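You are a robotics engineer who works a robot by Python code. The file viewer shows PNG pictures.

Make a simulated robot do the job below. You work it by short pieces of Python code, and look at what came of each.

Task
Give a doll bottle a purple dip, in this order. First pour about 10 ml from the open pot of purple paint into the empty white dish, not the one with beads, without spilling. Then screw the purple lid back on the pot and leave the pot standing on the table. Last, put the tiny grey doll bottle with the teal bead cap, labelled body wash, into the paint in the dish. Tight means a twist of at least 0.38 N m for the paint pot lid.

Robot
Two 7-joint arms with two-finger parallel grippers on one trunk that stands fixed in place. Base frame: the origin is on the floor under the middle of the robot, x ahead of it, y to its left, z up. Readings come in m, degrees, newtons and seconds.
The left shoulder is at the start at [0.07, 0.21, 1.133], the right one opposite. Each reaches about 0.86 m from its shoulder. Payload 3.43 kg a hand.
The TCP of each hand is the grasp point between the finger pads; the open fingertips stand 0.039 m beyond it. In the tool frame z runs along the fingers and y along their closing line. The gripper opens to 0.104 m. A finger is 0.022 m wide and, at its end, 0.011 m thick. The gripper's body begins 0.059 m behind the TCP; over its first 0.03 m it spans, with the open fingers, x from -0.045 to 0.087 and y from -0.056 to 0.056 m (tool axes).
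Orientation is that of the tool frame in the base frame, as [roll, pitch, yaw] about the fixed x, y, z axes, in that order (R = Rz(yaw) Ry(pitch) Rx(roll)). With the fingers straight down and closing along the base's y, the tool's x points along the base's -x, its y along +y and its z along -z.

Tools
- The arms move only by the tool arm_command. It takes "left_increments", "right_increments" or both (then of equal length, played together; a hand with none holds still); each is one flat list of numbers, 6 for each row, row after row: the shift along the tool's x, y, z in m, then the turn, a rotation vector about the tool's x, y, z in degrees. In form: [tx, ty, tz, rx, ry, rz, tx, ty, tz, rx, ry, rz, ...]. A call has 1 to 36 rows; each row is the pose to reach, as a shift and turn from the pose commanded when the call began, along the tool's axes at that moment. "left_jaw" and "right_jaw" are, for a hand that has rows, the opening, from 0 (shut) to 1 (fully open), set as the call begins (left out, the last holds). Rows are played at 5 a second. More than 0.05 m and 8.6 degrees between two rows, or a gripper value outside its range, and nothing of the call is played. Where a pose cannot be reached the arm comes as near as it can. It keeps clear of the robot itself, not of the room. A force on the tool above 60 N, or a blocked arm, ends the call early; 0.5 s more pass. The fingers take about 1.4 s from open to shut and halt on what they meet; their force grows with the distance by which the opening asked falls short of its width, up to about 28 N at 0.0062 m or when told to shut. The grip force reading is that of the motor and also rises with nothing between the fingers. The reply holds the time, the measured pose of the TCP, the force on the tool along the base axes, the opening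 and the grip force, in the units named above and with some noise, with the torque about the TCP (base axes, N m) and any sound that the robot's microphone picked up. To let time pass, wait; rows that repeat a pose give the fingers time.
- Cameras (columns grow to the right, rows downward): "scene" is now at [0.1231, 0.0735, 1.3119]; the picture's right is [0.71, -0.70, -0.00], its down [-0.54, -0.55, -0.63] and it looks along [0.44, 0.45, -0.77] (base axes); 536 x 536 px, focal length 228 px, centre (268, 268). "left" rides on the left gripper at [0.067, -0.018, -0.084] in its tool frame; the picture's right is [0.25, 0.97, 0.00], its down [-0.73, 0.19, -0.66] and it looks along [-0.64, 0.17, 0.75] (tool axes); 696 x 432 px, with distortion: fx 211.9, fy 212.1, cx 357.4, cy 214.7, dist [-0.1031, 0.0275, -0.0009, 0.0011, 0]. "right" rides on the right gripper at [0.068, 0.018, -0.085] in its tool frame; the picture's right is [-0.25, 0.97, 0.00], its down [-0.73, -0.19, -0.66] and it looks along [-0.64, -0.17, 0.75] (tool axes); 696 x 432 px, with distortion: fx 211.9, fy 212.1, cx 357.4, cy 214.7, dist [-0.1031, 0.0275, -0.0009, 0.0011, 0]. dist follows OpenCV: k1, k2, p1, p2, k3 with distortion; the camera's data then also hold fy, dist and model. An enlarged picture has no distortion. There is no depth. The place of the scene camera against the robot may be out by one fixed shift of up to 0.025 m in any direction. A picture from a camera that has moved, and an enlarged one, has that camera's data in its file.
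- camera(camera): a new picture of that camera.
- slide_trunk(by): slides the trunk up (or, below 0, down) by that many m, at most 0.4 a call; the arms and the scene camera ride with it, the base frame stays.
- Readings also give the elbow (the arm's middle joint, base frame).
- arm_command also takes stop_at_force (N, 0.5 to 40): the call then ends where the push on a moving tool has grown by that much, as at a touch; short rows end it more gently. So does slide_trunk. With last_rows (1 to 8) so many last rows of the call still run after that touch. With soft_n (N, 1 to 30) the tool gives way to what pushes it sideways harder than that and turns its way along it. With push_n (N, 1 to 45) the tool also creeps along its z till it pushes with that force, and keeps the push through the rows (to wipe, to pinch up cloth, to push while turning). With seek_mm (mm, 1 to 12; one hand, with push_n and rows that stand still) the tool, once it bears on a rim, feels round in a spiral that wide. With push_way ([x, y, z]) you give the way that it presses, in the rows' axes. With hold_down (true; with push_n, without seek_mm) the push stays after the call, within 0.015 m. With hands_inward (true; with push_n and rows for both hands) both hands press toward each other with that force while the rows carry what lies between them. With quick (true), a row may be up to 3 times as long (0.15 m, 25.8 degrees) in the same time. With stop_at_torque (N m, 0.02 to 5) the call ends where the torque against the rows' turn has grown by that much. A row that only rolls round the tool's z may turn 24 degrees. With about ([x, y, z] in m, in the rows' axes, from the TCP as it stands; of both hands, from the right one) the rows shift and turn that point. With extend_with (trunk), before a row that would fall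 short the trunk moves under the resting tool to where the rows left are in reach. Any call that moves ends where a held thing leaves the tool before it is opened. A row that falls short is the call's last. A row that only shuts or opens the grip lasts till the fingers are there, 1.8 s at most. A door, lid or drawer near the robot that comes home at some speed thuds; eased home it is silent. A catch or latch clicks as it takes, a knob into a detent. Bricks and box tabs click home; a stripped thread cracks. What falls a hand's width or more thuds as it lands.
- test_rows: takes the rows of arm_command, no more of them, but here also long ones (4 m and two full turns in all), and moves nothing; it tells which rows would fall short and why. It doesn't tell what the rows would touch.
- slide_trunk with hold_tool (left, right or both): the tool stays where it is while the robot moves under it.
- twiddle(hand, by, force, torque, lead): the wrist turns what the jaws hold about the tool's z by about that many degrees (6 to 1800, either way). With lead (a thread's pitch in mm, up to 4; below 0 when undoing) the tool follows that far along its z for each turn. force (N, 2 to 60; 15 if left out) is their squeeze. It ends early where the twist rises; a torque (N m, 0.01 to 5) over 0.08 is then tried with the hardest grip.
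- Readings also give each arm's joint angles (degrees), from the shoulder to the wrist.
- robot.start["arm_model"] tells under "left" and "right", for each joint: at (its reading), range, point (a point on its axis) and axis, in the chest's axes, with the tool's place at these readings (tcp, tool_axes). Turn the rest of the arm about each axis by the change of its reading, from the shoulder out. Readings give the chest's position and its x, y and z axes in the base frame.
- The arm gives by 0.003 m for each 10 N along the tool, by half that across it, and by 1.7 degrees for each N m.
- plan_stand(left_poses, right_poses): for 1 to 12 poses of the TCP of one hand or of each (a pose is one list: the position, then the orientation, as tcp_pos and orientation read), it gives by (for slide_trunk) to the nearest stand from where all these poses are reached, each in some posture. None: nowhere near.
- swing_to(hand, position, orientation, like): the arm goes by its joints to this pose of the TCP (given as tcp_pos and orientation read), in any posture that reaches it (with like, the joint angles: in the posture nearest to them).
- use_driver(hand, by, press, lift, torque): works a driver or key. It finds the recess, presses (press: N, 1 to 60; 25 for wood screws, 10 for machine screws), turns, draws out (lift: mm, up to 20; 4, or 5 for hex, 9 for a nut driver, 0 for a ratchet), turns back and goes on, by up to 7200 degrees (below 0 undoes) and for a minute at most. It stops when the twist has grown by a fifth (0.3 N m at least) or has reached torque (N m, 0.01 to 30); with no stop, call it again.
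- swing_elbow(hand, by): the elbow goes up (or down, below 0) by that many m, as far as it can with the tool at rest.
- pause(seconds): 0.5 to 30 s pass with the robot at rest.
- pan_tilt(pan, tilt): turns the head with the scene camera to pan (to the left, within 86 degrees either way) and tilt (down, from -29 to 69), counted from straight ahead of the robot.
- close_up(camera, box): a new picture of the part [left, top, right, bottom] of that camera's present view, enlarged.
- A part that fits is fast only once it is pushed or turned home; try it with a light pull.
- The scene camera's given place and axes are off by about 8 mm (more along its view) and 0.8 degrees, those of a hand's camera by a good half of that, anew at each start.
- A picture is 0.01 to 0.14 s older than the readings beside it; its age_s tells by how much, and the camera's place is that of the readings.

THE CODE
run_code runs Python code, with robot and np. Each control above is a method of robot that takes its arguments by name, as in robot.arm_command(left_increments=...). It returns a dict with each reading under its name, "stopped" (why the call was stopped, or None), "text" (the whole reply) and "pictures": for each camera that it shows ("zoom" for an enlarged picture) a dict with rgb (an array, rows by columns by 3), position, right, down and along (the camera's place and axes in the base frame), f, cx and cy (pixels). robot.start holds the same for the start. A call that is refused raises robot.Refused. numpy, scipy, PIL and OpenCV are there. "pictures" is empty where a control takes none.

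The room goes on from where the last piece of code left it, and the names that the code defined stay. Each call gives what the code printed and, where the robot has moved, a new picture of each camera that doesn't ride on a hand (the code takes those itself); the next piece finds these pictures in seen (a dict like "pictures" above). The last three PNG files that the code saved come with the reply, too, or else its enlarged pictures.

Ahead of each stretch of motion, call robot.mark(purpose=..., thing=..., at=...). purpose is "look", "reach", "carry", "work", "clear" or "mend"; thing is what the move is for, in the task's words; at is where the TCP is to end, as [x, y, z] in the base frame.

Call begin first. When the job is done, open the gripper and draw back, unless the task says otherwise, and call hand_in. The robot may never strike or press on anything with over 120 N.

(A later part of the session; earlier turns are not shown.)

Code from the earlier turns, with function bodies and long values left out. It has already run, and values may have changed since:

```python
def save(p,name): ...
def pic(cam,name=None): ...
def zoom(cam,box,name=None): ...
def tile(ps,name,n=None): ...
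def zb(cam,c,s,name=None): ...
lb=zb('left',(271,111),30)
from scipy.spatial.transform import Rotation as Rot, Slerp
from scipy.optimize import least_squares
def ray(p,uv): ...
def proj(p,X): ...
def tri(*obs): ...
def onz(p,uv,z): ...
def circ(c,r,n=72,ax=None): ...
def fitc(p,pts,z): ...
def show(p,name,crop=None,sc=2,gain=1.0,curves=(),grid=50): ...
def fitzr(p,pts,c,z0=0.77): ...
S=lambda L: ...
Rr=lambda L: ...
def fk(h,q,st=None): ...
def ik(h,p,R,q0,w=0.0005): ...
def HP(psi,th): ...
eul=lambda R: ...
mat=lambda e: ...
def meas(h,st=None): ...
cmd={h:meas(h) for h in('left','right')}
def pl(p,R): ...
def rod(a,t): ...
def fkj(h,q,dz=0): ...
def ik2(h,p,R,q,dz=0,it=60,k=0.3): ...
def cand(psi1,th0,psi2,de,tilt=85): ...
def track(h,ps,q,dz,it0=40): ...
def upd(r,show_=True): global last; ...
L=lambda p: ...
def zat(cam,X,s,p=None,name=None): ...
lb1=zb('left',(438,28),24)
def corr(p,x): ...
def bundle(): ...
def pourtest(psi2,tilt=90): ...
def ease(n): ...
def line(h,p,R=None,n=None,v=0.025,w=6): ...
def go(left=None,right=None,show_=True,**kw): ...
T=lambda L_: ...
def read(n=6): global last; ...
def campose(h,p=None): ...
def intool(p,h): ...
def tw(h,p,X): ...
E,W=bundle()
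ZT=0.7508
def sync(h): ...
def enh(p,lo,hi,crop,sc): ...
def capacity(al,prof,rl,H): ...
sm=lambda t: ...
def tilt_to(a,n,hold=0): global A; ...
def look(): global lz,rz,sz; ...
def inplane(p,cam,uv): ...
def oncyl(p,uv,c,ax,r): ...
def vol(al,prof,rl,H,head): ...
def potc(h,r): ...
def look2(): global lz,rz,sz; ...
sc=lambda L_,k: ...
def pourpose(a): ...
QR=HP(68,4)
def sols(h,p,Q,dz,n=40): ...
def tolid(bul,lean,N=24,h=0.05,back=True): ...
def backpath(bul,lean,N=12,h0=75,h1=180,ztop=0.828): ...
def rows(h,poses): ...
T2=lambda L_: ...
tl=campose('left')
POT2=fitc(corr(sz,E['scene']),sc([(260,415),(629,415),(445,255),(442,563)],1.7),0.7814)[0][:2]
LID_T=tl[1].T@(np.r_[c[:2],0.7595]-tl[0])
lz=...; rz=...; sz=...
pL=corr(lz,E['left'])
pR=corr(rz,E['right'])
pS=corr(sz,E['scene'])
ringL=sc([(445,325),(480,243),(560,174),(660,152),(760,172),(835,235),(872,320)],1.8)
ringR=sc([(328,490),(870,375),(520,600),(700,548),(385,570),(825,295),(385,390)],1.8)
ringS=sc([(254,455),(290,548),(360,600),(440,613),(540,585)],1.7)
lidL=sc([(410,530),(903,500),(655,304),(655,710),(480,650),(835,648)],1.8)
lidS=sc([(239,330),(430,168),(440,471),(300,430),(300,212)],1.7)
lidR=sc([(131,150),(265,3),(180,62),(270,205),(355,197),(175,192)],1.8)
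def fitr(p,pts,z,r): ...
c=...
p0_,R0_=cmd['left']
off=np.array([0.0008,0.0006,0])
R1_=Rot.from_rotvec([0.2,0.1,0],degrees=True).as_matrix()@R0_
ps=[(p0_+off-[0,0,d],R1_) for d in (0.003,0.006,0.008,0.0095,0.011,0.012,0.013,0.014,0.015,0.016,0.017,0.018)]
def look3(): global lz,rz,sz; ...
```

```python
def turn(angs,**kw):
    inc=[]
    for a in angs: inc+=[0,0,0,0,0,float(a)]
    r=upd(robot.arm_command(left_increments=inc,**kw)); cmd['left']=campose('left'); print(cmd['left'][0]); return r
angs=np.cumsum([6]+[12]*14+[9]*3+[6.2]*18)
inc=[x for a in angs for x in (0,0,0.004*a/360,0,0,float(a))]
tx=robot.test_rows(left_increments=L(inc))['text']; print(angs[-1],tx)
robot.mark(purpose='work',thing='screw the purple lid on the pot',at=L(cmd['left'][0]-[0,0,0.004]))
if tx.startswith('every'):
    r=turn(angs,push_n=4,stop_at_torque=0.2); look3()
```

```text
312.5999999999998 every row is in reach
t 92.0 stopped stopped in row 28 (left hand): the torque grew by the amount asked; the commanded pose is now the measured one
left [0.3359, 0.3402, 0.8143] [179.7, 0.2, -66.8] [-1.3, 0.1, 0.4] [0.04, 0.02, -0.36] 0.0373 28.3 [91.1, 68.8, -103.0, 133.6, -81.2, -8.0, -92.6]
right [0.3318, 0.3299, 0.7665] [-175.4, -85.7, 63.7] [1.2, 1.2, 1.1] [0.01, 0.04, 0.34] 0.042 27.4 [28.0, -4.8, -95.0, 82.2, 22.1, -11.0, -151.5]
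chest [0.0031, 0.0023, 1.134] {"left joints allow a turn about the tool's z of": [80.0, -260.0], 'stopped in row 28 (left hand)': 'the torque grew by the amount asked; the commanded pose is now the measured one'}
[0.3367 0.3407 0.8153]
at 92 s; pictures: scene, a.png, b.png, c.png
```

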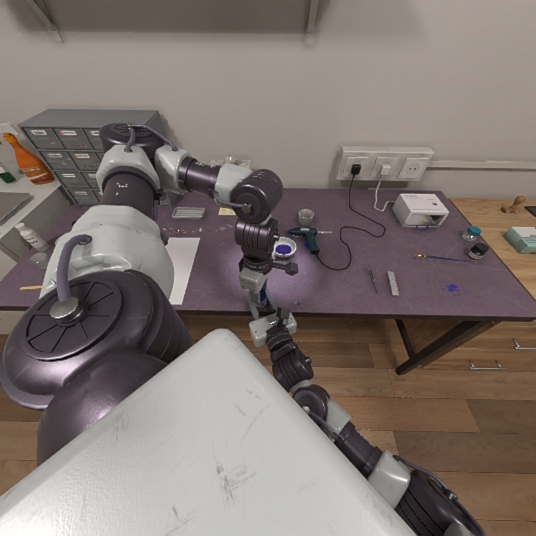

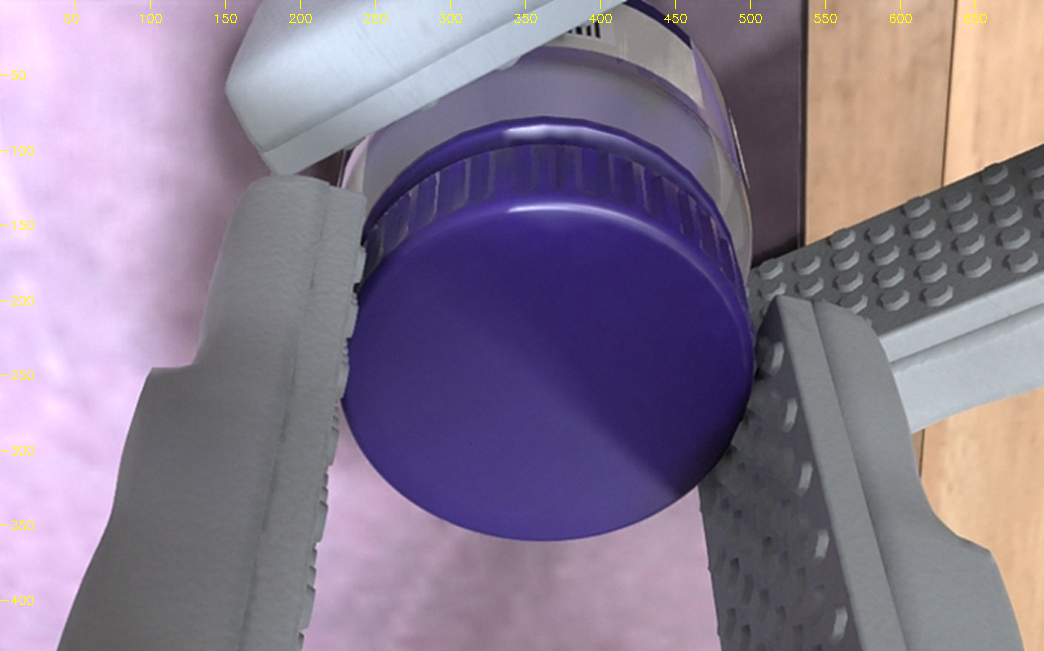

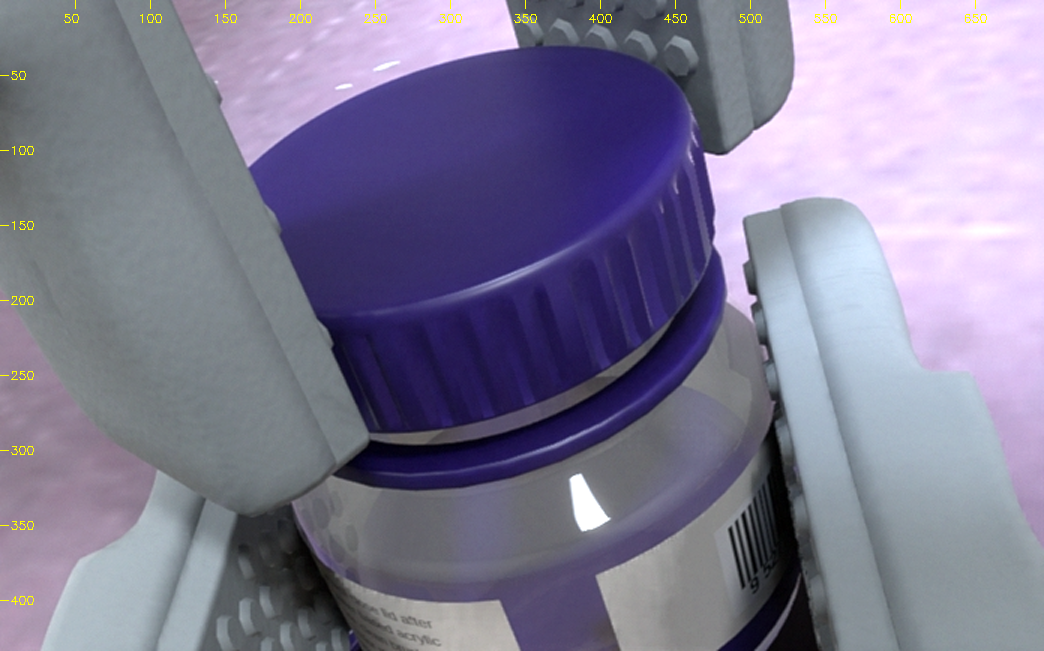

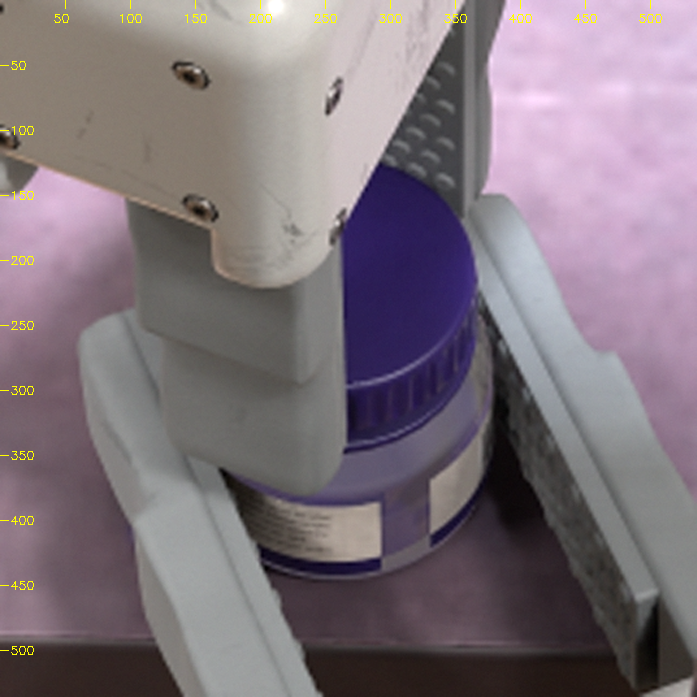

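```python
rz_a,lz_a=rz,lz
r=turn(np.arange(1,21)*1.0,push_n=3,stop_at_torque=0.17); look3()
```

```text
t 93.8 stopped stopped in row 5 (left hand): the torque grew by the amount asked; the commanded pose is now the measured one
left [0.3378, 0.3407, 0.8137] [179.9, 0.0, -67.8] [-1.2, -0.9, -0.8] [0.01, -0.01, -0.03] 0.0373 27.7 [90.9, 68.8, -102.7, 133.5, -81.2, -7.9, -93.9]
right [0.3335, 0.3295, 0.7688] [-175.8, -85.7, 63.2] [0.9, 0.5, 0.0] [-0.04, 0.02, 0.05] 0.042 27.3 [27.5, -5.1, -94.9, 82.1, 23.1, -11.6, -152.2]
chest [0.0032, 0.0023, 1.134] {"left joints allow a turn about the tool's z of": [70.0, -260.0], 'stopped in row 5 (left hand)': 'the torque grew by the amount asked; the commanded pose is now the measured one'}
[0.3359 0.3406 0.8133]
at 94 s; pictures: scene, a.png, b.png, c.png
```

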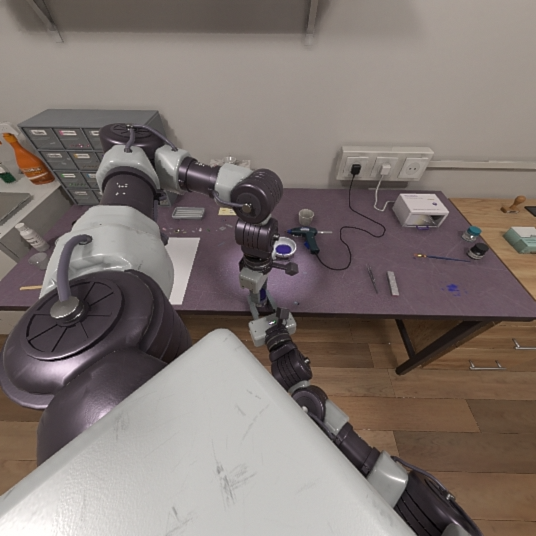

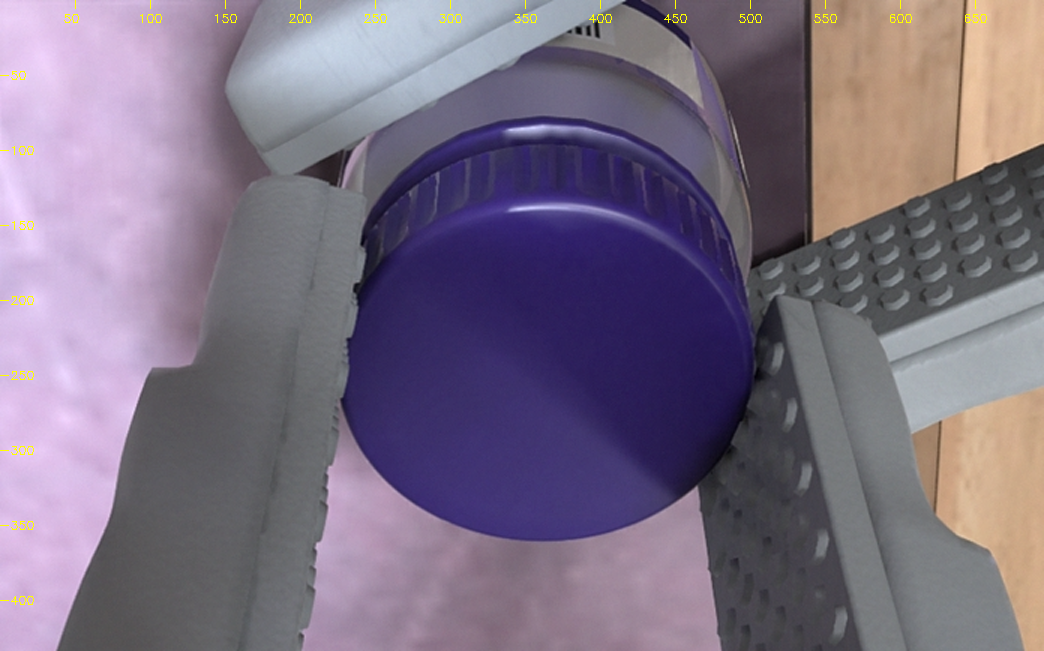

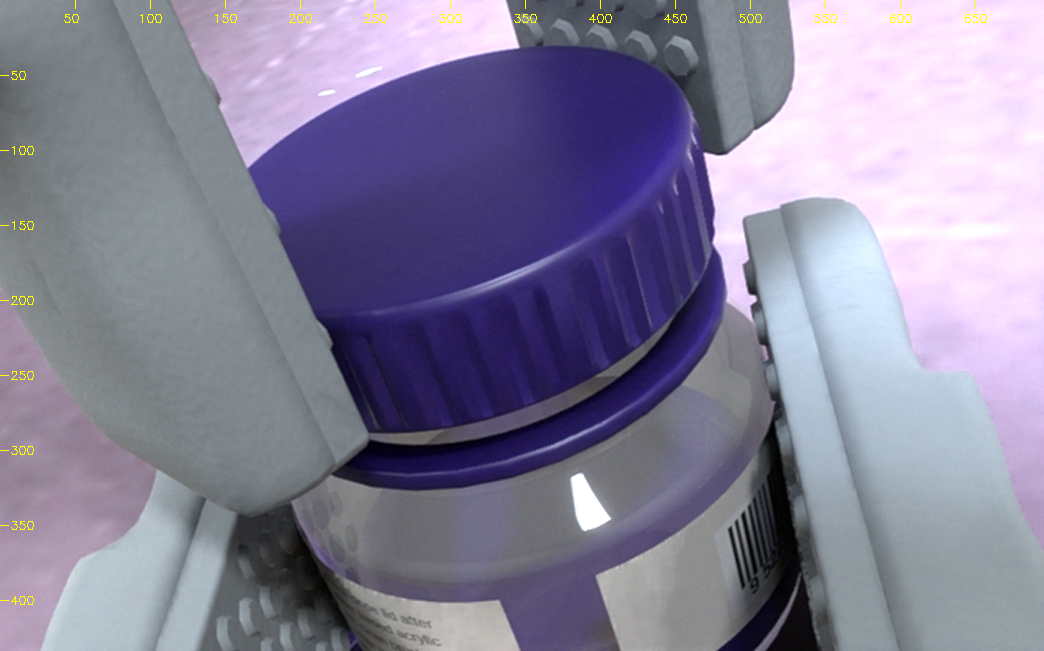

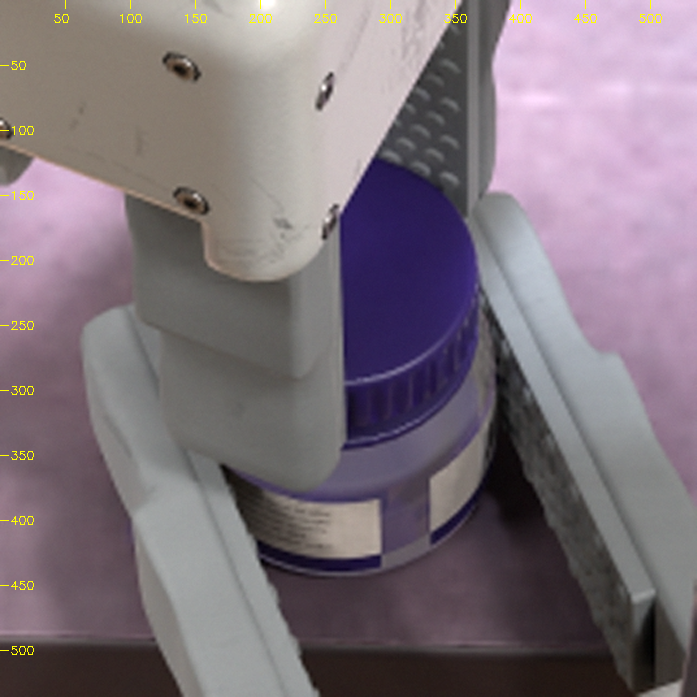

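```python
r=turn([0.7,1.4,2.0,2.0]); rz=zb('right',(352,172),50); tile([show(rz_a,None,(130,0,560,434),1.5,1.8),show(rz,None,(130,0,560,434),1.5,1.8)],'a.png')
```

```text
t 94.9 stopped None
left [0.3379, 0.3408, 0.8137] [179.7, 0.1, -69.8] [-0.2, -0.7, -1.2] [0.01, 0.01, 0.36] 0.0373 28.0 [95.8, 68.4, -109.2, 133.4, -78.5, -7.8, -95.9]
right [0.3335, 0.3296, 0.7688] [-175.9, -85.6, 62.5] [0.2, 0.7, 0.3] [-0.08, -0.02, -0.34] 0.042 27.0 [27.1, -5.2, -94.9, 82.2, 23.7, -12.0, -152.7]
chest [0.0031, 0.0023, 1.1339] {"left joints allow a turn about the tool's z of": [70.0, -270.0]}
[0.3366 0.3406 0.8142]
at 95 s; pictures: scene, a.png
```

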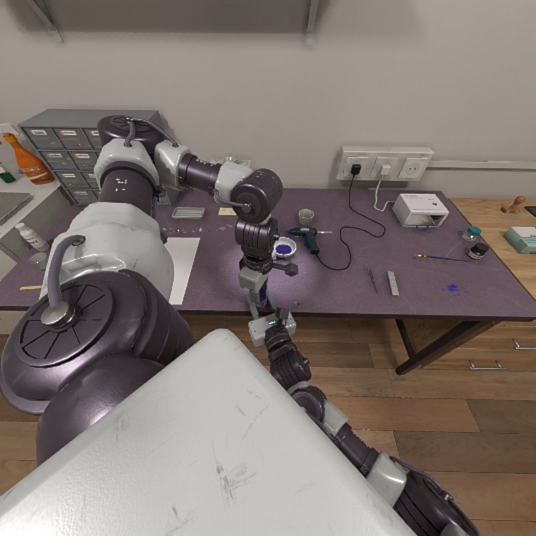

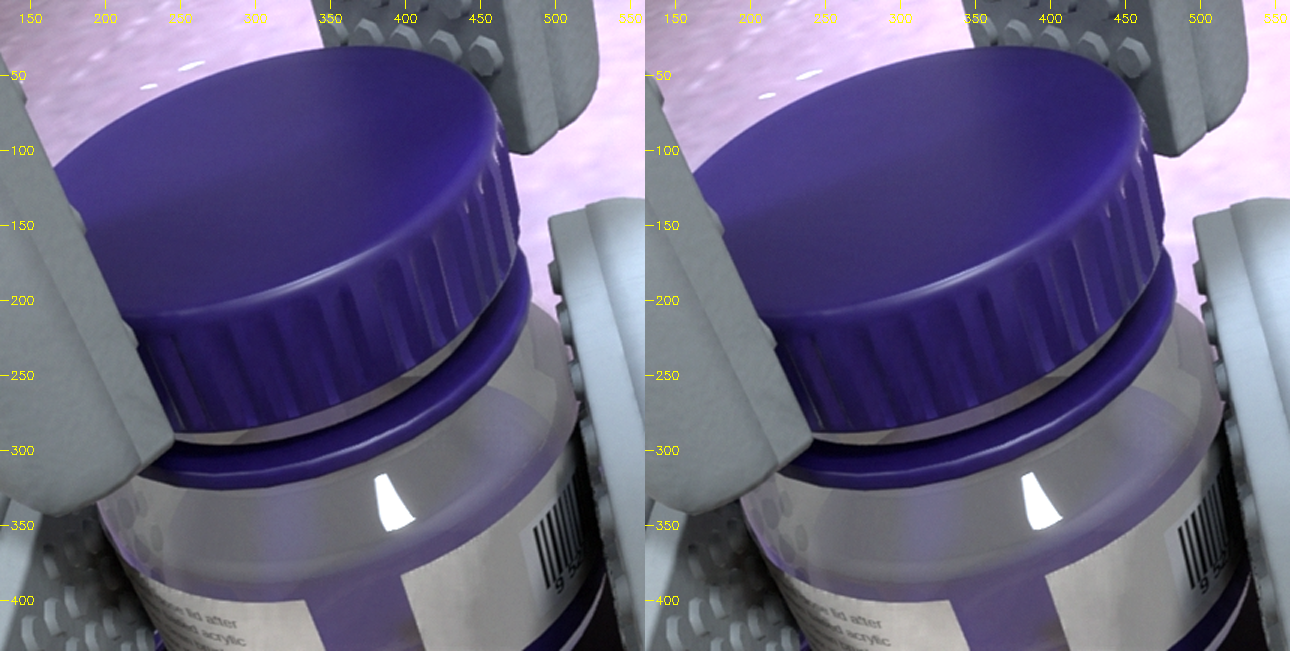

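```python
r=turn([1.3,2.7,4.0,4.0]); rz=zb('right',(352,172),50); tile([show(rz_a,None,(130,0,560,434),1.5,1.8),show(rz,None,(130,0,560,434),1.5,1.8)],'a.png')
```

```text
t 96.0 stopped None
left [0.3378, 0.3403, 0.8137] [179.8, 0.0, -74.2] [1.2, 0.6, -0.8] [0.08, -0.05, 0.47] 0.0373 28.0 [100.1, 67.6, -115.3, 133.4, -75.7, -8.0, -100.3]
right [0.3333, 0.3291, 0.7688] [-176.1, -85.7, 62.7] [0.1, -0.7, 0.4] [0.0, 0.01, -0.47] 0.042 27.4 [26.9, -5.3, -94.9, 82.0, 24.0, -11.8, -152.9]
chest [0.0043, 0.0036, 1.1334] {"left joints allow a turn about the tool's z of": [70.0, -270.0]}
[0.3373 0.34   0.8145]
at 96 s; pictures: scene, a.png
```

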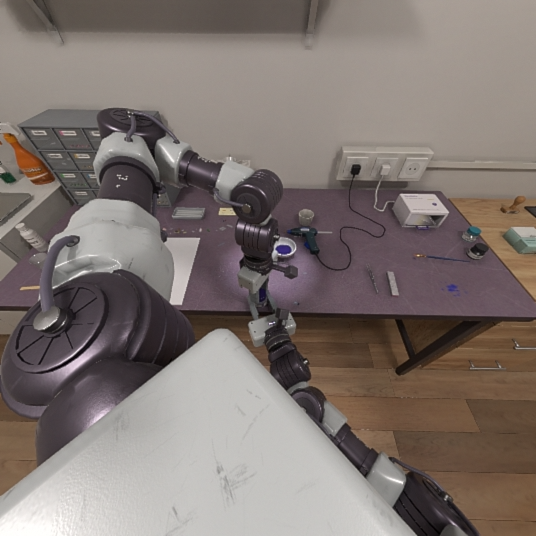

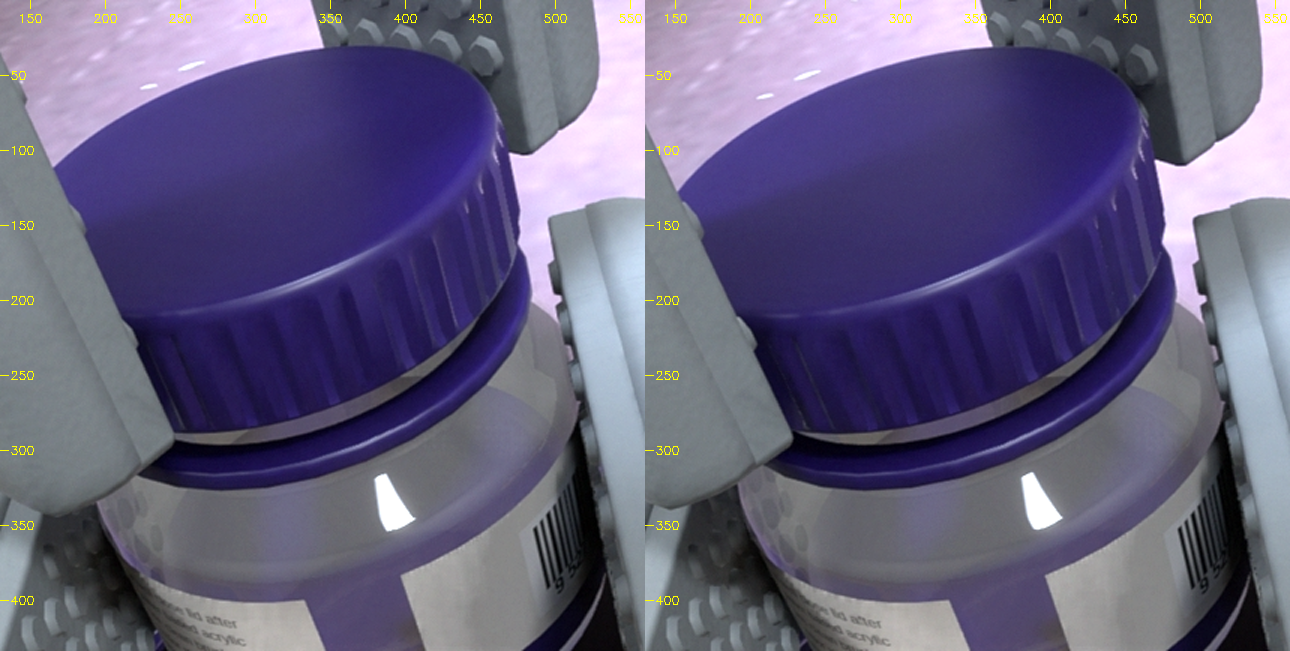

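```python
r=turn([1.1,2.2,2.2,2.2])
robot.mark(purpose='clear',thing='purple lid',at=L(cmd['left'][0]+[0,0,0.03]))
r=go(left=[cmd['left']],left_jaw=0.45)
rz=zb('right',(352,172),50); show(rz,'a.png',None,1.8,1.8)
pc=corr(lb1,E['left'])
for nm,uv in dict(bead=(410,153),a=(243,265),b=(285,336),c=(331,172),d=(383,240),top=(435,120)).items(): print(nm,onz(pc,uv,ZT+0.003))
pc=corr(lb,E['left'])
for nm,uv in dict(bead=(340,229),beadtop=(327,231),a=(390,195),b=(405,229),c=(355,206),d=(364,238),e=(335,215),f=(343,245)).items(): print(nm,onz(pc,uv,ZT+0.003))
r5=pic('right'); rb2=zat('right',W['bead']+[-0.004,0.006,0],30,r5); show(rb2,'b.png',None,1.6,1.8)
sb2=zb('scene',(296,303),10); show(sb2,'c.png',None,1.5,1.6)
```

```text
t 96.9 stopped None
left [0.3377, 0.3403, 0.8137] [179.7, 0.0, -76.2] [0.7, 1.6, 0.1] [0.05, -0.05, 0.51] 0.0373 28.2 [100.0, 67.6, -115.1, 133.4, -75.8, -8.1, -102.3]
right [0.3332, 0.3292, 0.7688] [-176.2, -85.7, 62.7] [-0.5, -0.9, -0.3] [-0.04, -0.01, -0.5] 0.042 27.5 [26.8, -5.3, -95.0, 82.0, 24.1, -11.9, -153.0]
chest [0.0043, 0.0037, 1.1333] {'left_mean force': [1.49, 1.07, -0.06], 'right_mean force': [-0.14, -0.85, 0.22], "left joints allow a turn about the tool's z of": [70.0, -270.0]}
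[0.3374 0.3401 0.8154]
t 97.5 stopped None
left [0.3379, 0.3405, 0.8136] [179.8, -0.2, -76.1] [-0.4, 0.2, 0.8] [-0.02, -0.03, -0.04] 0.0467 0.1 [99.9, 67.7, -115.1, 133.3, -75.8, -8.0, -102.3]
right [0.3332, 0.3295, 0.7688] [-176.4, -85.7, 63.7] [0.8, 0.3, -0.1] [0.01, -0.02, 0.01] 0.042 27.0 [27.4, -5.1, -95.0, 82.0, 23.1, -11.4, -152.3]
chest [0.0044, 0.0037, 1.1333] {'left_mean force': [0.38, 0.05, -0.1], 'right_mean force': [-0.51, -0.35, 0.3], "left joints allow a turn about the tool's z of": [70.0, -270.0]}
left err [ 0.0005  0.0004 -0.0018] [-0.2418  0.1898  0.1484]
bead [0.4104 0.2575 0.7538]
a [0.4064 0.2725 0.7538]
b [0.3999 0.2685 0.7538]
c [0.411  0.2645 0.7538]
d [0.4048 0.2595 0.7538]
top [0.4121 0.2554 0.7538]
bead [0.4104 0.2577 0.7538]
beadtop [0.4118 0.2545 0.7538]
a [0.3992 0.2698 0.7538]
b [0.4062 0.2734 0.7538]
c [0.404  0.2614 0.7538]
d [0.411  0.2635 0.7538]
e [0.4074 0.2565 0.7538]
f [0.4141 0.2583 0.7538]
at 98 s; pictures: scene, a.png, b.png, c.png
```

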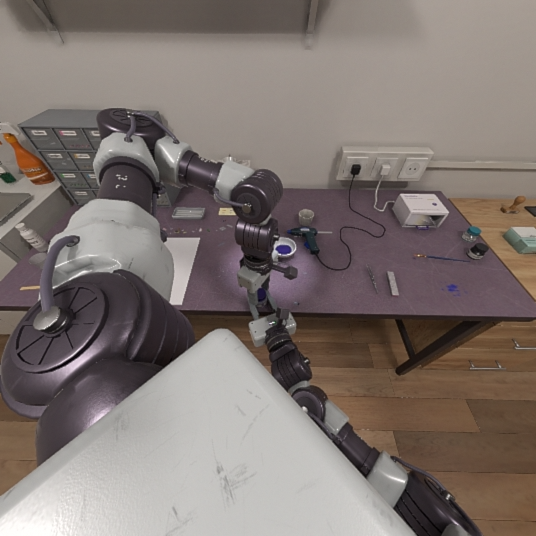

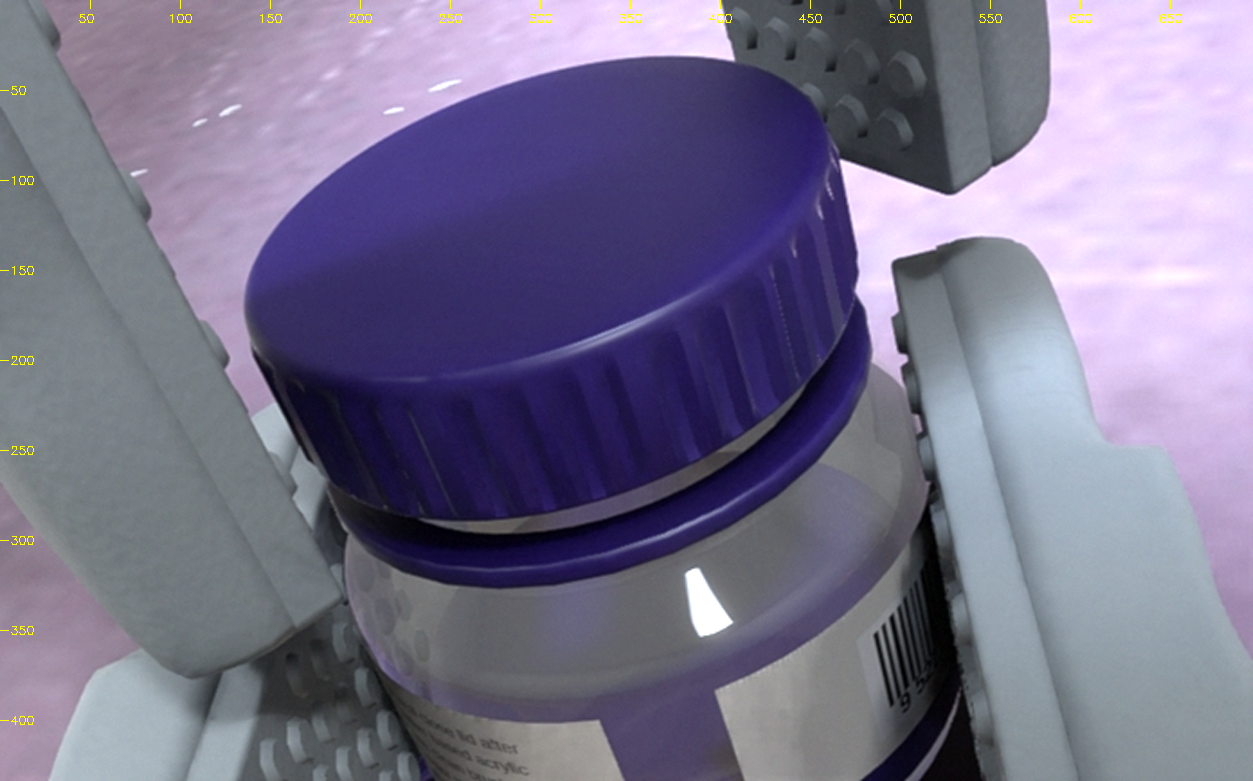

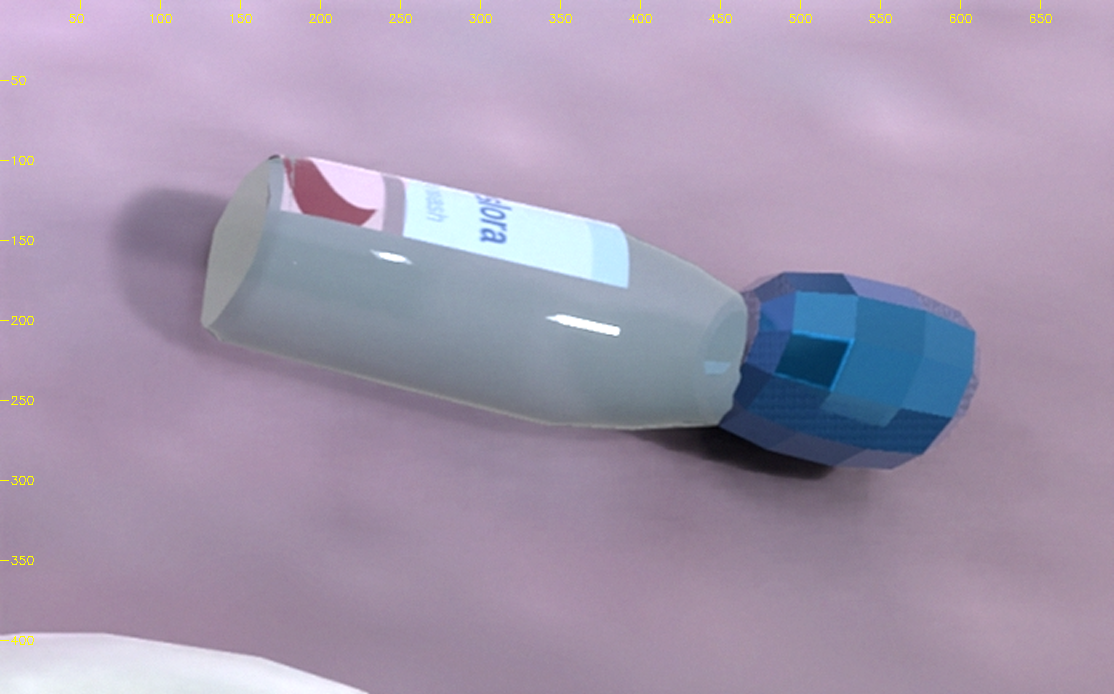

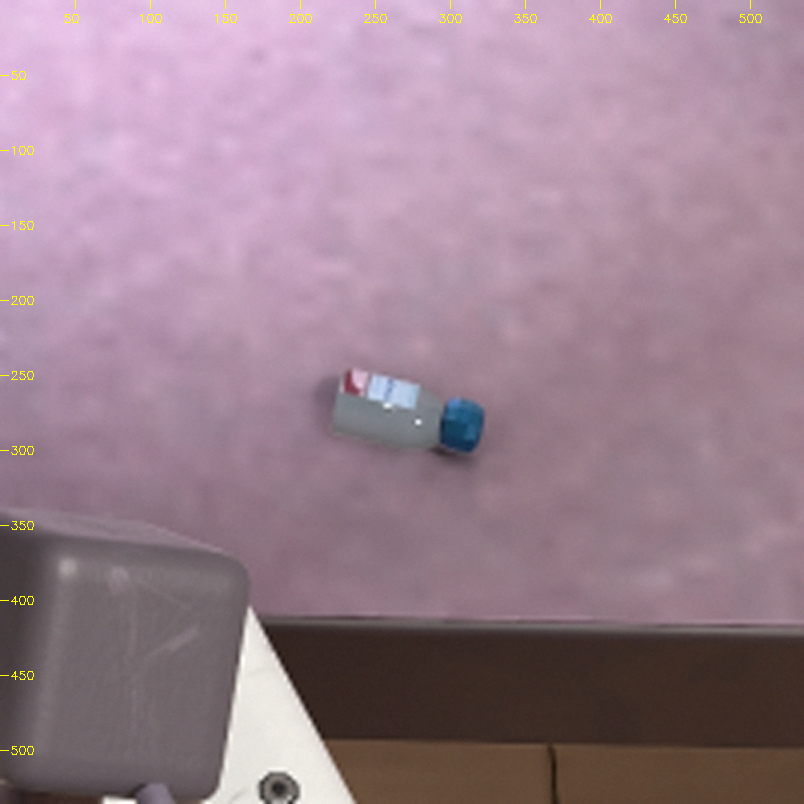

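```python
cmd['left']=campose('left'); cmd['right']=campose('right')
BOT=np.array([0.4062,0.2651]); HB=-61
robot.mark(purpose='clear',thing='paint pot and purple lid',at=L(cmd['left'][0]+[0,0,0.022]))
r=go(left=line('left',cmd['left'][0]+[0,0,0.022],n=3),right=[cmd['right']]*3,right_jaw=0.6)
N=10; a=cmd['left'][0]; b=np.r_[BOT,0.792]; ps=line('left',b,HP(HB,90),n=N)
pls=[(np.r_[a[:2]+(b-a)[:2]*sm((i+1)/N/0.9),a[2]+(b-a)[2]*sm(((i+1)/N-0.35)/0.65)],Q) for i,(p,Q) in enumerate(ps)]
a=cmd['right'][0]; prs=[(a-0.125*s*QR[:,2]+np.array([0.02,-0.008,0.01])*max(0,(s-0.4)/0.6)**2,cmd['right'][1]) for s in ease(N)]
tx=robot.test_rows(left_increments=rows('left',pls+[(np.r_[BOT,0.772],HP(HB,90))]),right_increments=rows('right',prs+[prs[-1]]))['text']; print(tx)
if tx.startswith('every'):
    robot.mark(purpose='reach',thing='tiny grey doll bottle with the teal bead cap',at=L(np.r_[BOT,0.773]))
    r=go(left=pls,right=prs,left_jaw=0.145)
    print(campose('left'))
    l5=pic('left'); lz=zb('left',(360,180),36); show(lz,'a.png',None,1.7,1.6)
    r5=pic('right'); rz=zat('right',np.r_[BOT,0.762],30,r5); show(rz,'b.png',None,1.7,1.6)
    sz=zb('scene',(280,298),30); show(sz,'c.png',None,1.7,1.3)
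```

```text
t 98.9 stopped None
left [0.3381, 0.3417, 0.8364] [179.8, -0.1, -76.2] [-0.5, -0.1, 0.5] [0.01, -0.01, 0.01] 0.0467 0.0 [107.4, 67.7, -118.8, 135.2, -76.4, -4.3, -100.9]
right [0.3335, 0.3295, 0.7688] [-176.2, -85.7, 63.5] [0.1, -0.2, -1.2] [0.0, -0.03, 0.0] 0.0628 0.0 [27.4, -5.1, -94.9, 82.0, 23.1, -11.5, -152.2]
chest [0.0042, 0.0037, 1.1333] {"left joints allow a turn about the tool's z of": [70.0, -270.0], "right joints allow a turn about the tool's z of": [80.0, -60.0]}
left err [ 0.0005  0.0014 -0.0009] [-0.0739  0.1462  0.0619]
right err [0.0021 0.     0.0013] [ 0.0947 -0.0778 -0.0272]
every row is in reach
t 101.6 stopped None
left [0.405, 0.2645, 0.7904] [-179.9, 0.4, -61.0] [0.2, 0.2, 0.5] [0.01, 0.02, 0.0] 0.0154 0.0 [96.2, 48.2, -116.1, 121.8, -69.9, -7.8, -79.7]
right [0.3065, 0.2059, 0.7863] [-176.1, -85.7, 63.4] [-0.3, -0.1, 1.1] [0.01, 0.02, 0.01] 0.0628 0.1 [26.4, 15.0, -97.4, 107.9, 26.6, -15.6, -158.0]
chest [0.0043, 0.0014, 1.1348] {"left joints allow a turn about the tool's z of": [90.0, -250.0], "right joints allow a turn about the tool's z of": [350.0, -20.0]}
left err [-0.0012 -0.0006 -0.0016] [ 0.3983  0.1065 -0.0003]
right err [0.0018 0.     0.0001] [ 0.098  -0.0711 -0.0274]
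(array([0.4067, 0.2642, 0.7906]), array([[ 0.4824, -0.8759,  0.0013],
       [-0.8759, -0.4824,  0.0098],
       [-0.008 , -0.0059, -1.    ]]))
at 102 s; pictures: scene, a.png, b.png, c.png
```

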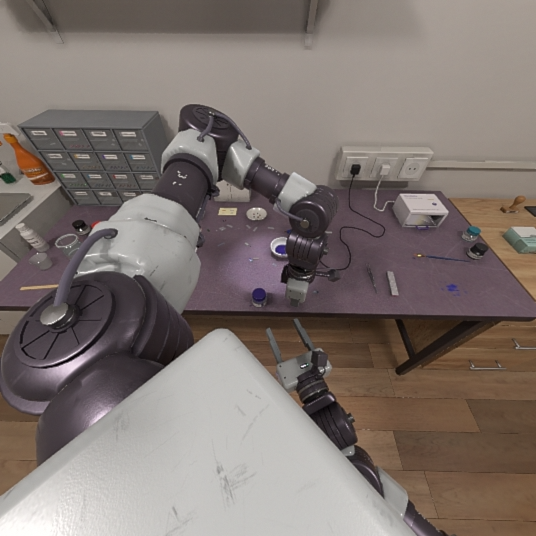

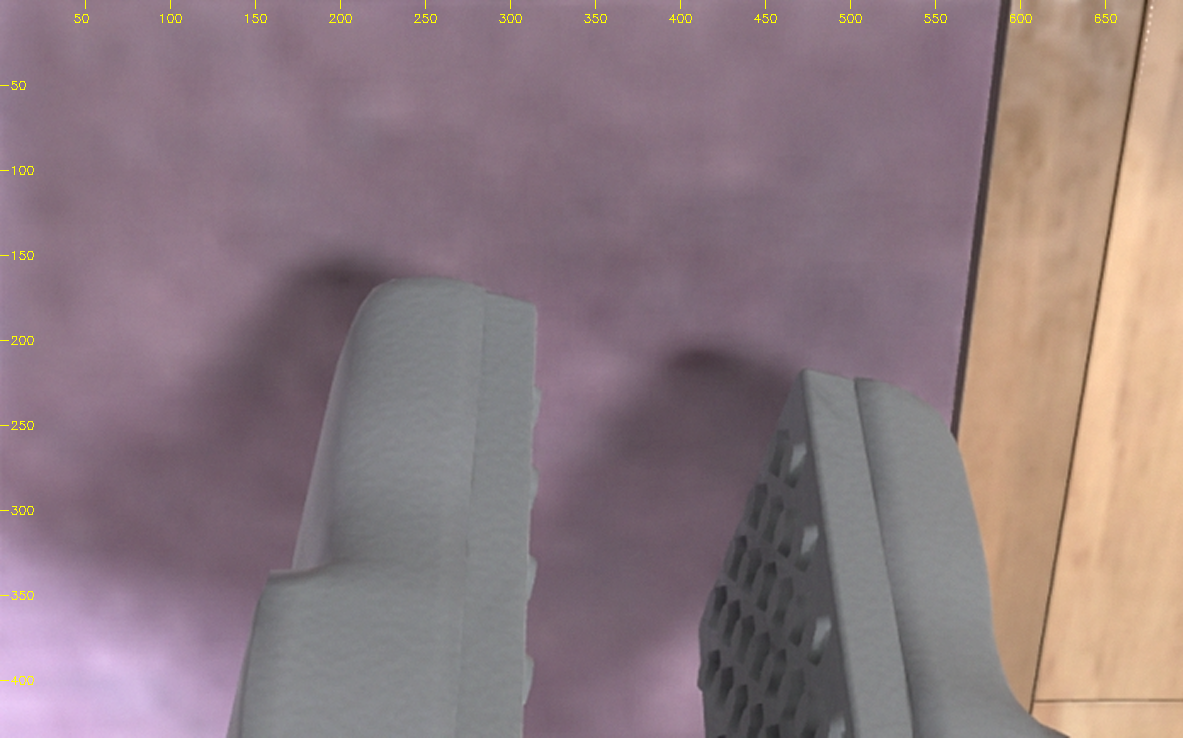

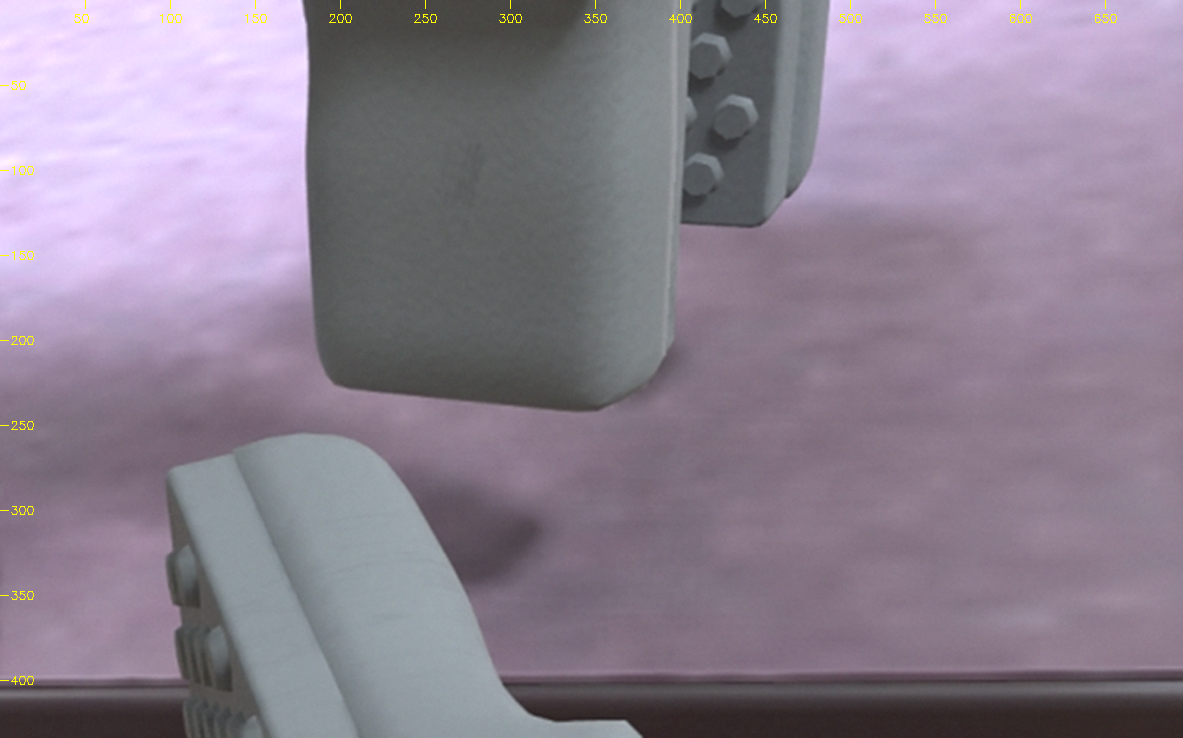

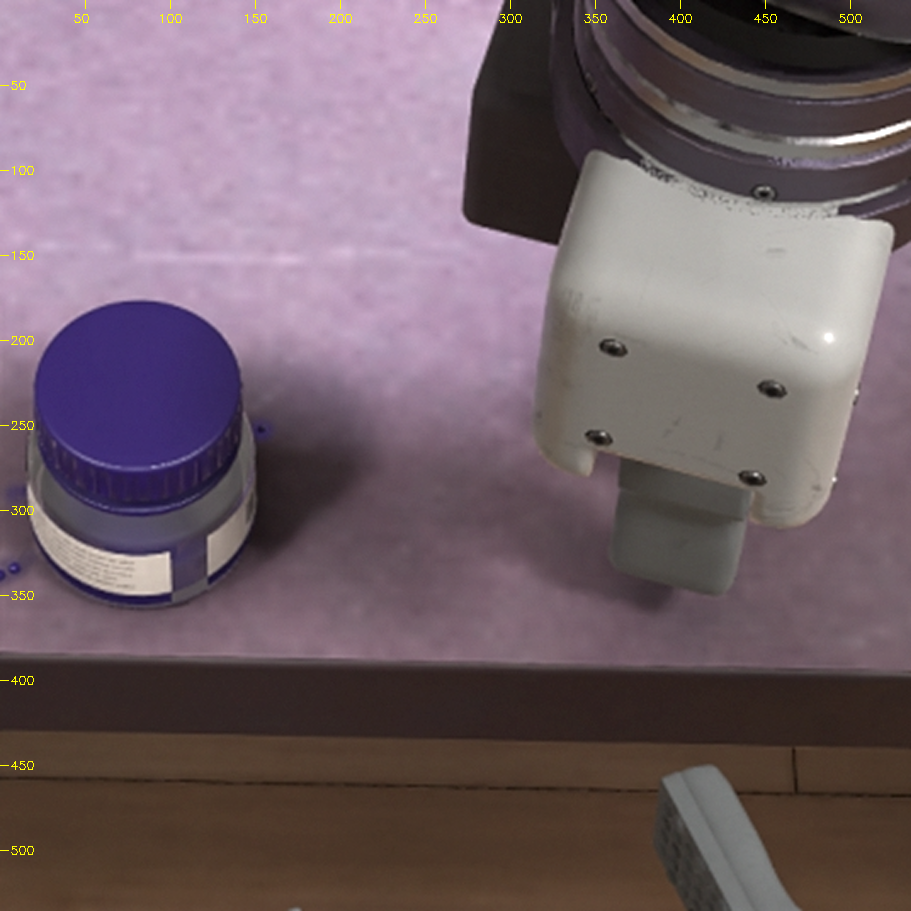

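```python
B3=np.array([[0.4029,0.2710,0.7545],[0.4104,0.2576,0.7545]])
print(proj(corr(lz,E['left']),B3)*1.7,proj(corr(rz,E['right']),B3)*1.7,proj(corr(sz,E['scene']),B3)*1.7)
pt=corr(intool(lz,'left'),E['left'])
for uv,x in (((537/1.7,305/1.7),.011),((803/1.7,369/1.7),.011)):
    o,d=ray(pt,uv); print(o+d*(x-o[0])/d[0])
show(pic('left'),'a.png',None,1.8,1.4); show(pic('right'),'b.png',None,1.8,1.4); show(zb('scene',(300,290),70),'c.png',None,1.8,1.3)
print(r['text'])
```

```text
[[599.2524 459.9772]
 [660.1143 272.2299]] [[502.8459 446.2521]
 [704.9572 466.8077]] [[647.6055 520.3909]
 [727.5335 541.2693]]
[ 0.011  -0.0088  0.0223]
[0.011  0.0079 0.0222]
clock: 101.6
left_tcp_pos: [0.405, 0.2645, 0.7904]
left_orientation: [-179.9, 0.4, -61.0]
left_contact_force: [0.2, 0.2, 0.5]
left_ft_torque: [0.01, 0.02, 0.0]
left_gripper_width: 0.0154
left_grip_force: 0.0
left_joint angles: [96.2, 48.2, -116.1, 121.8, -69.9, -7.8, -79.7]
left_elbow: [0.3271, 0.4567, 1.15]
right_tcp_pos: [0.3065, 0.2059, 0.7863]
right_orientation: [-176.1, -85.7, 63.4]
right_contact_force: [-0.3, -0.1, 1.1]
right_ft_torque: [0.01, 0.02, 0.01]
right_gripper_width: 0.0628
right_grip_force: 0.1
right_joint angles: [26.4, 15.0, -97.4, 107.9, 26.6, -15.6, -158.0]
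right_elbow: [0.2207, -0.2718, 0.8173]
left joints allow a turn about the tool's z of: [90.0, -250.0]
right joints allow a turn about the tool's z of: [350.0, -20.0]
trunk travel left (down, up): [-0.628, 0.312]
chest position: [0.0043, 0.0014, 1.1348]
chest axes: [[1.0, 0.0, -0.003], [0.0, 1.0, -0.0013], [0.003, 0.0013, 1.0]]
head pan, tilt: [45.5, 50.5]
at 102 s; pictures: a.png, b.png, c.png
```

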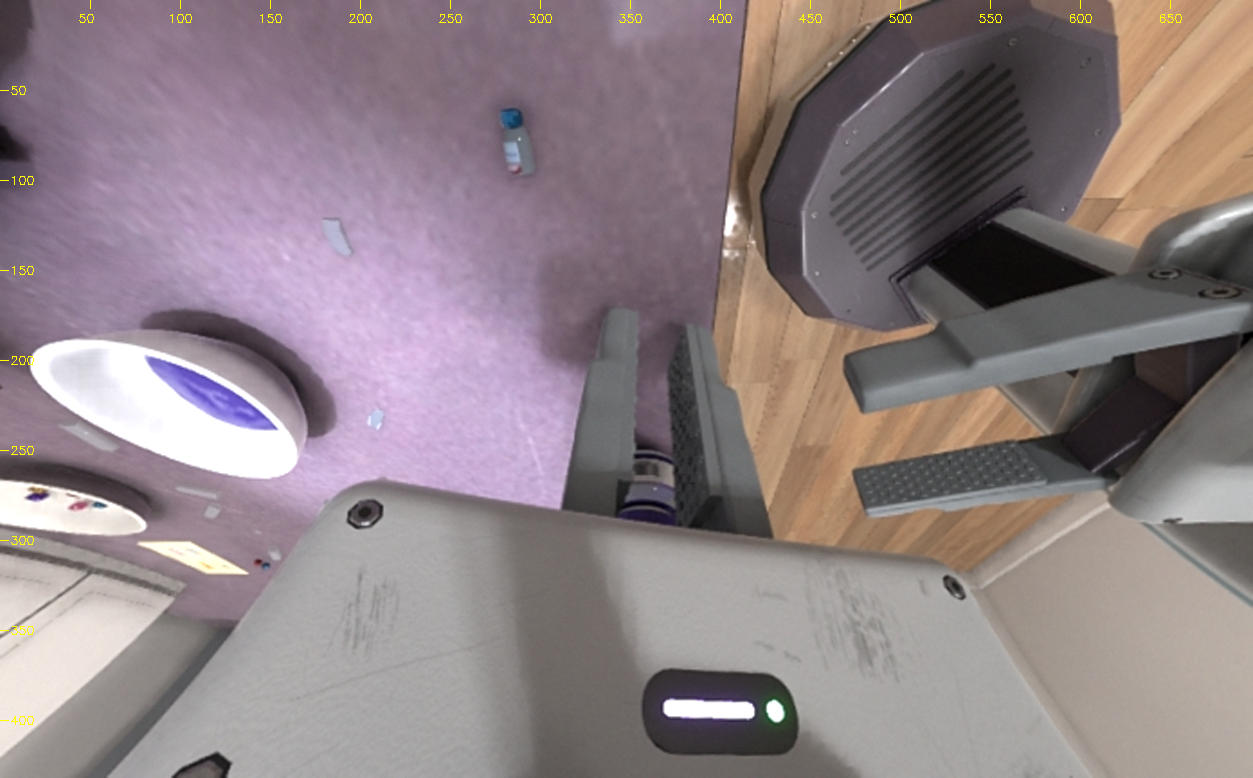

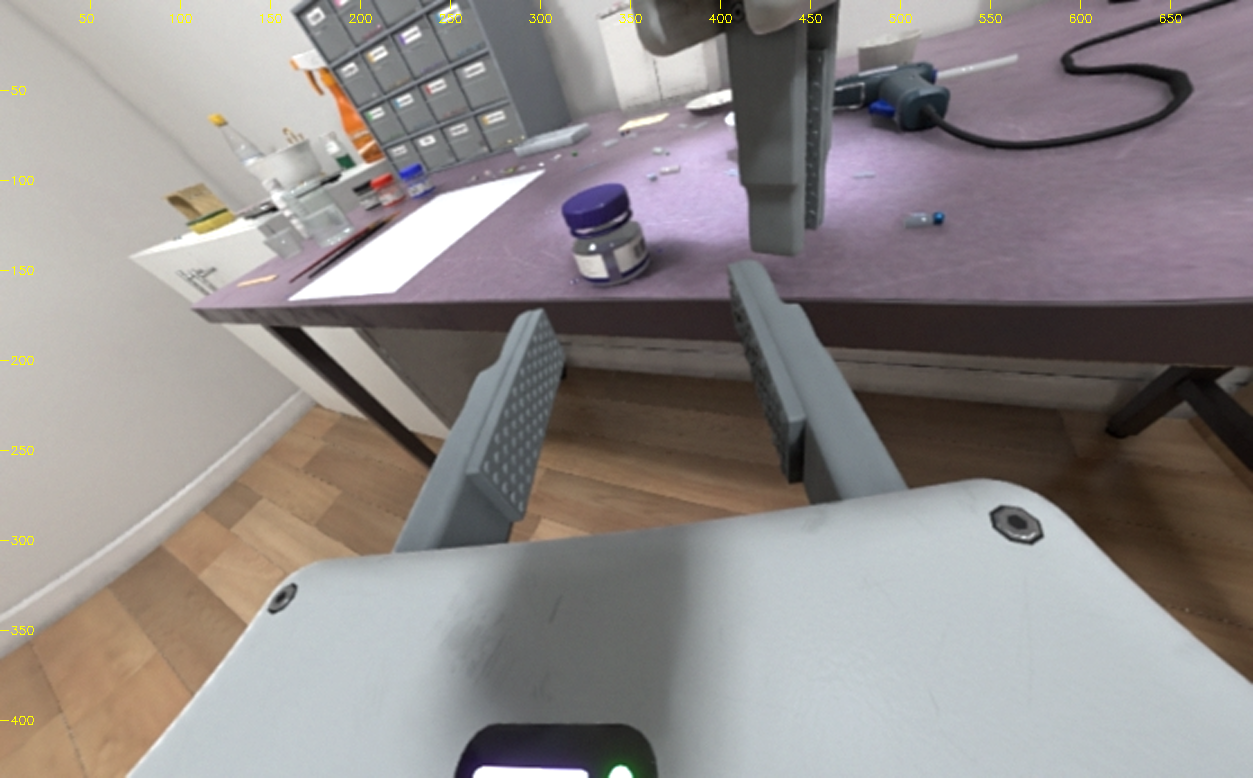

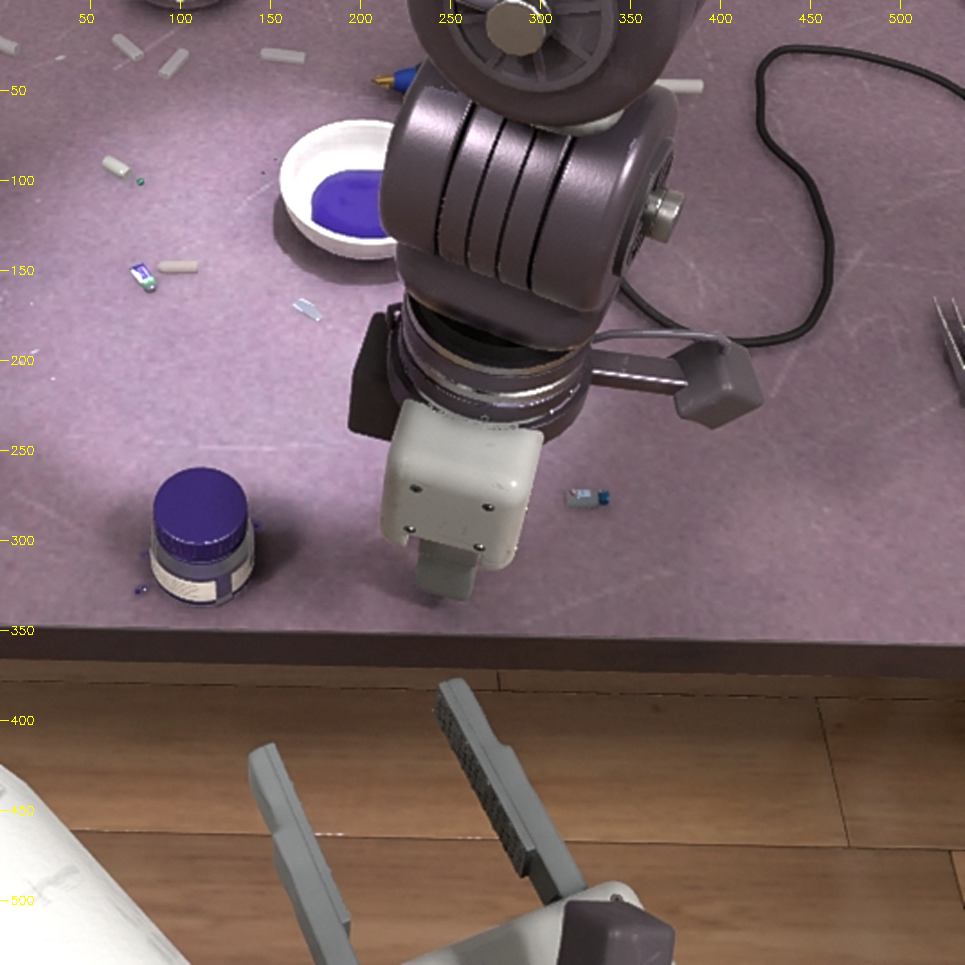

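```python
lz=zb('left',(287,80),30); rz=zb('right',(513,121),24); sz=zb('scene',(316,292),10)
tile([show(lz,None,None,1,1.3),show(rz,None,None,1,1.3)],'a.png'); show(sz,'b.png',None,1,1.4)
```

```text
at 102 s; pictures: a.png, b.png
```

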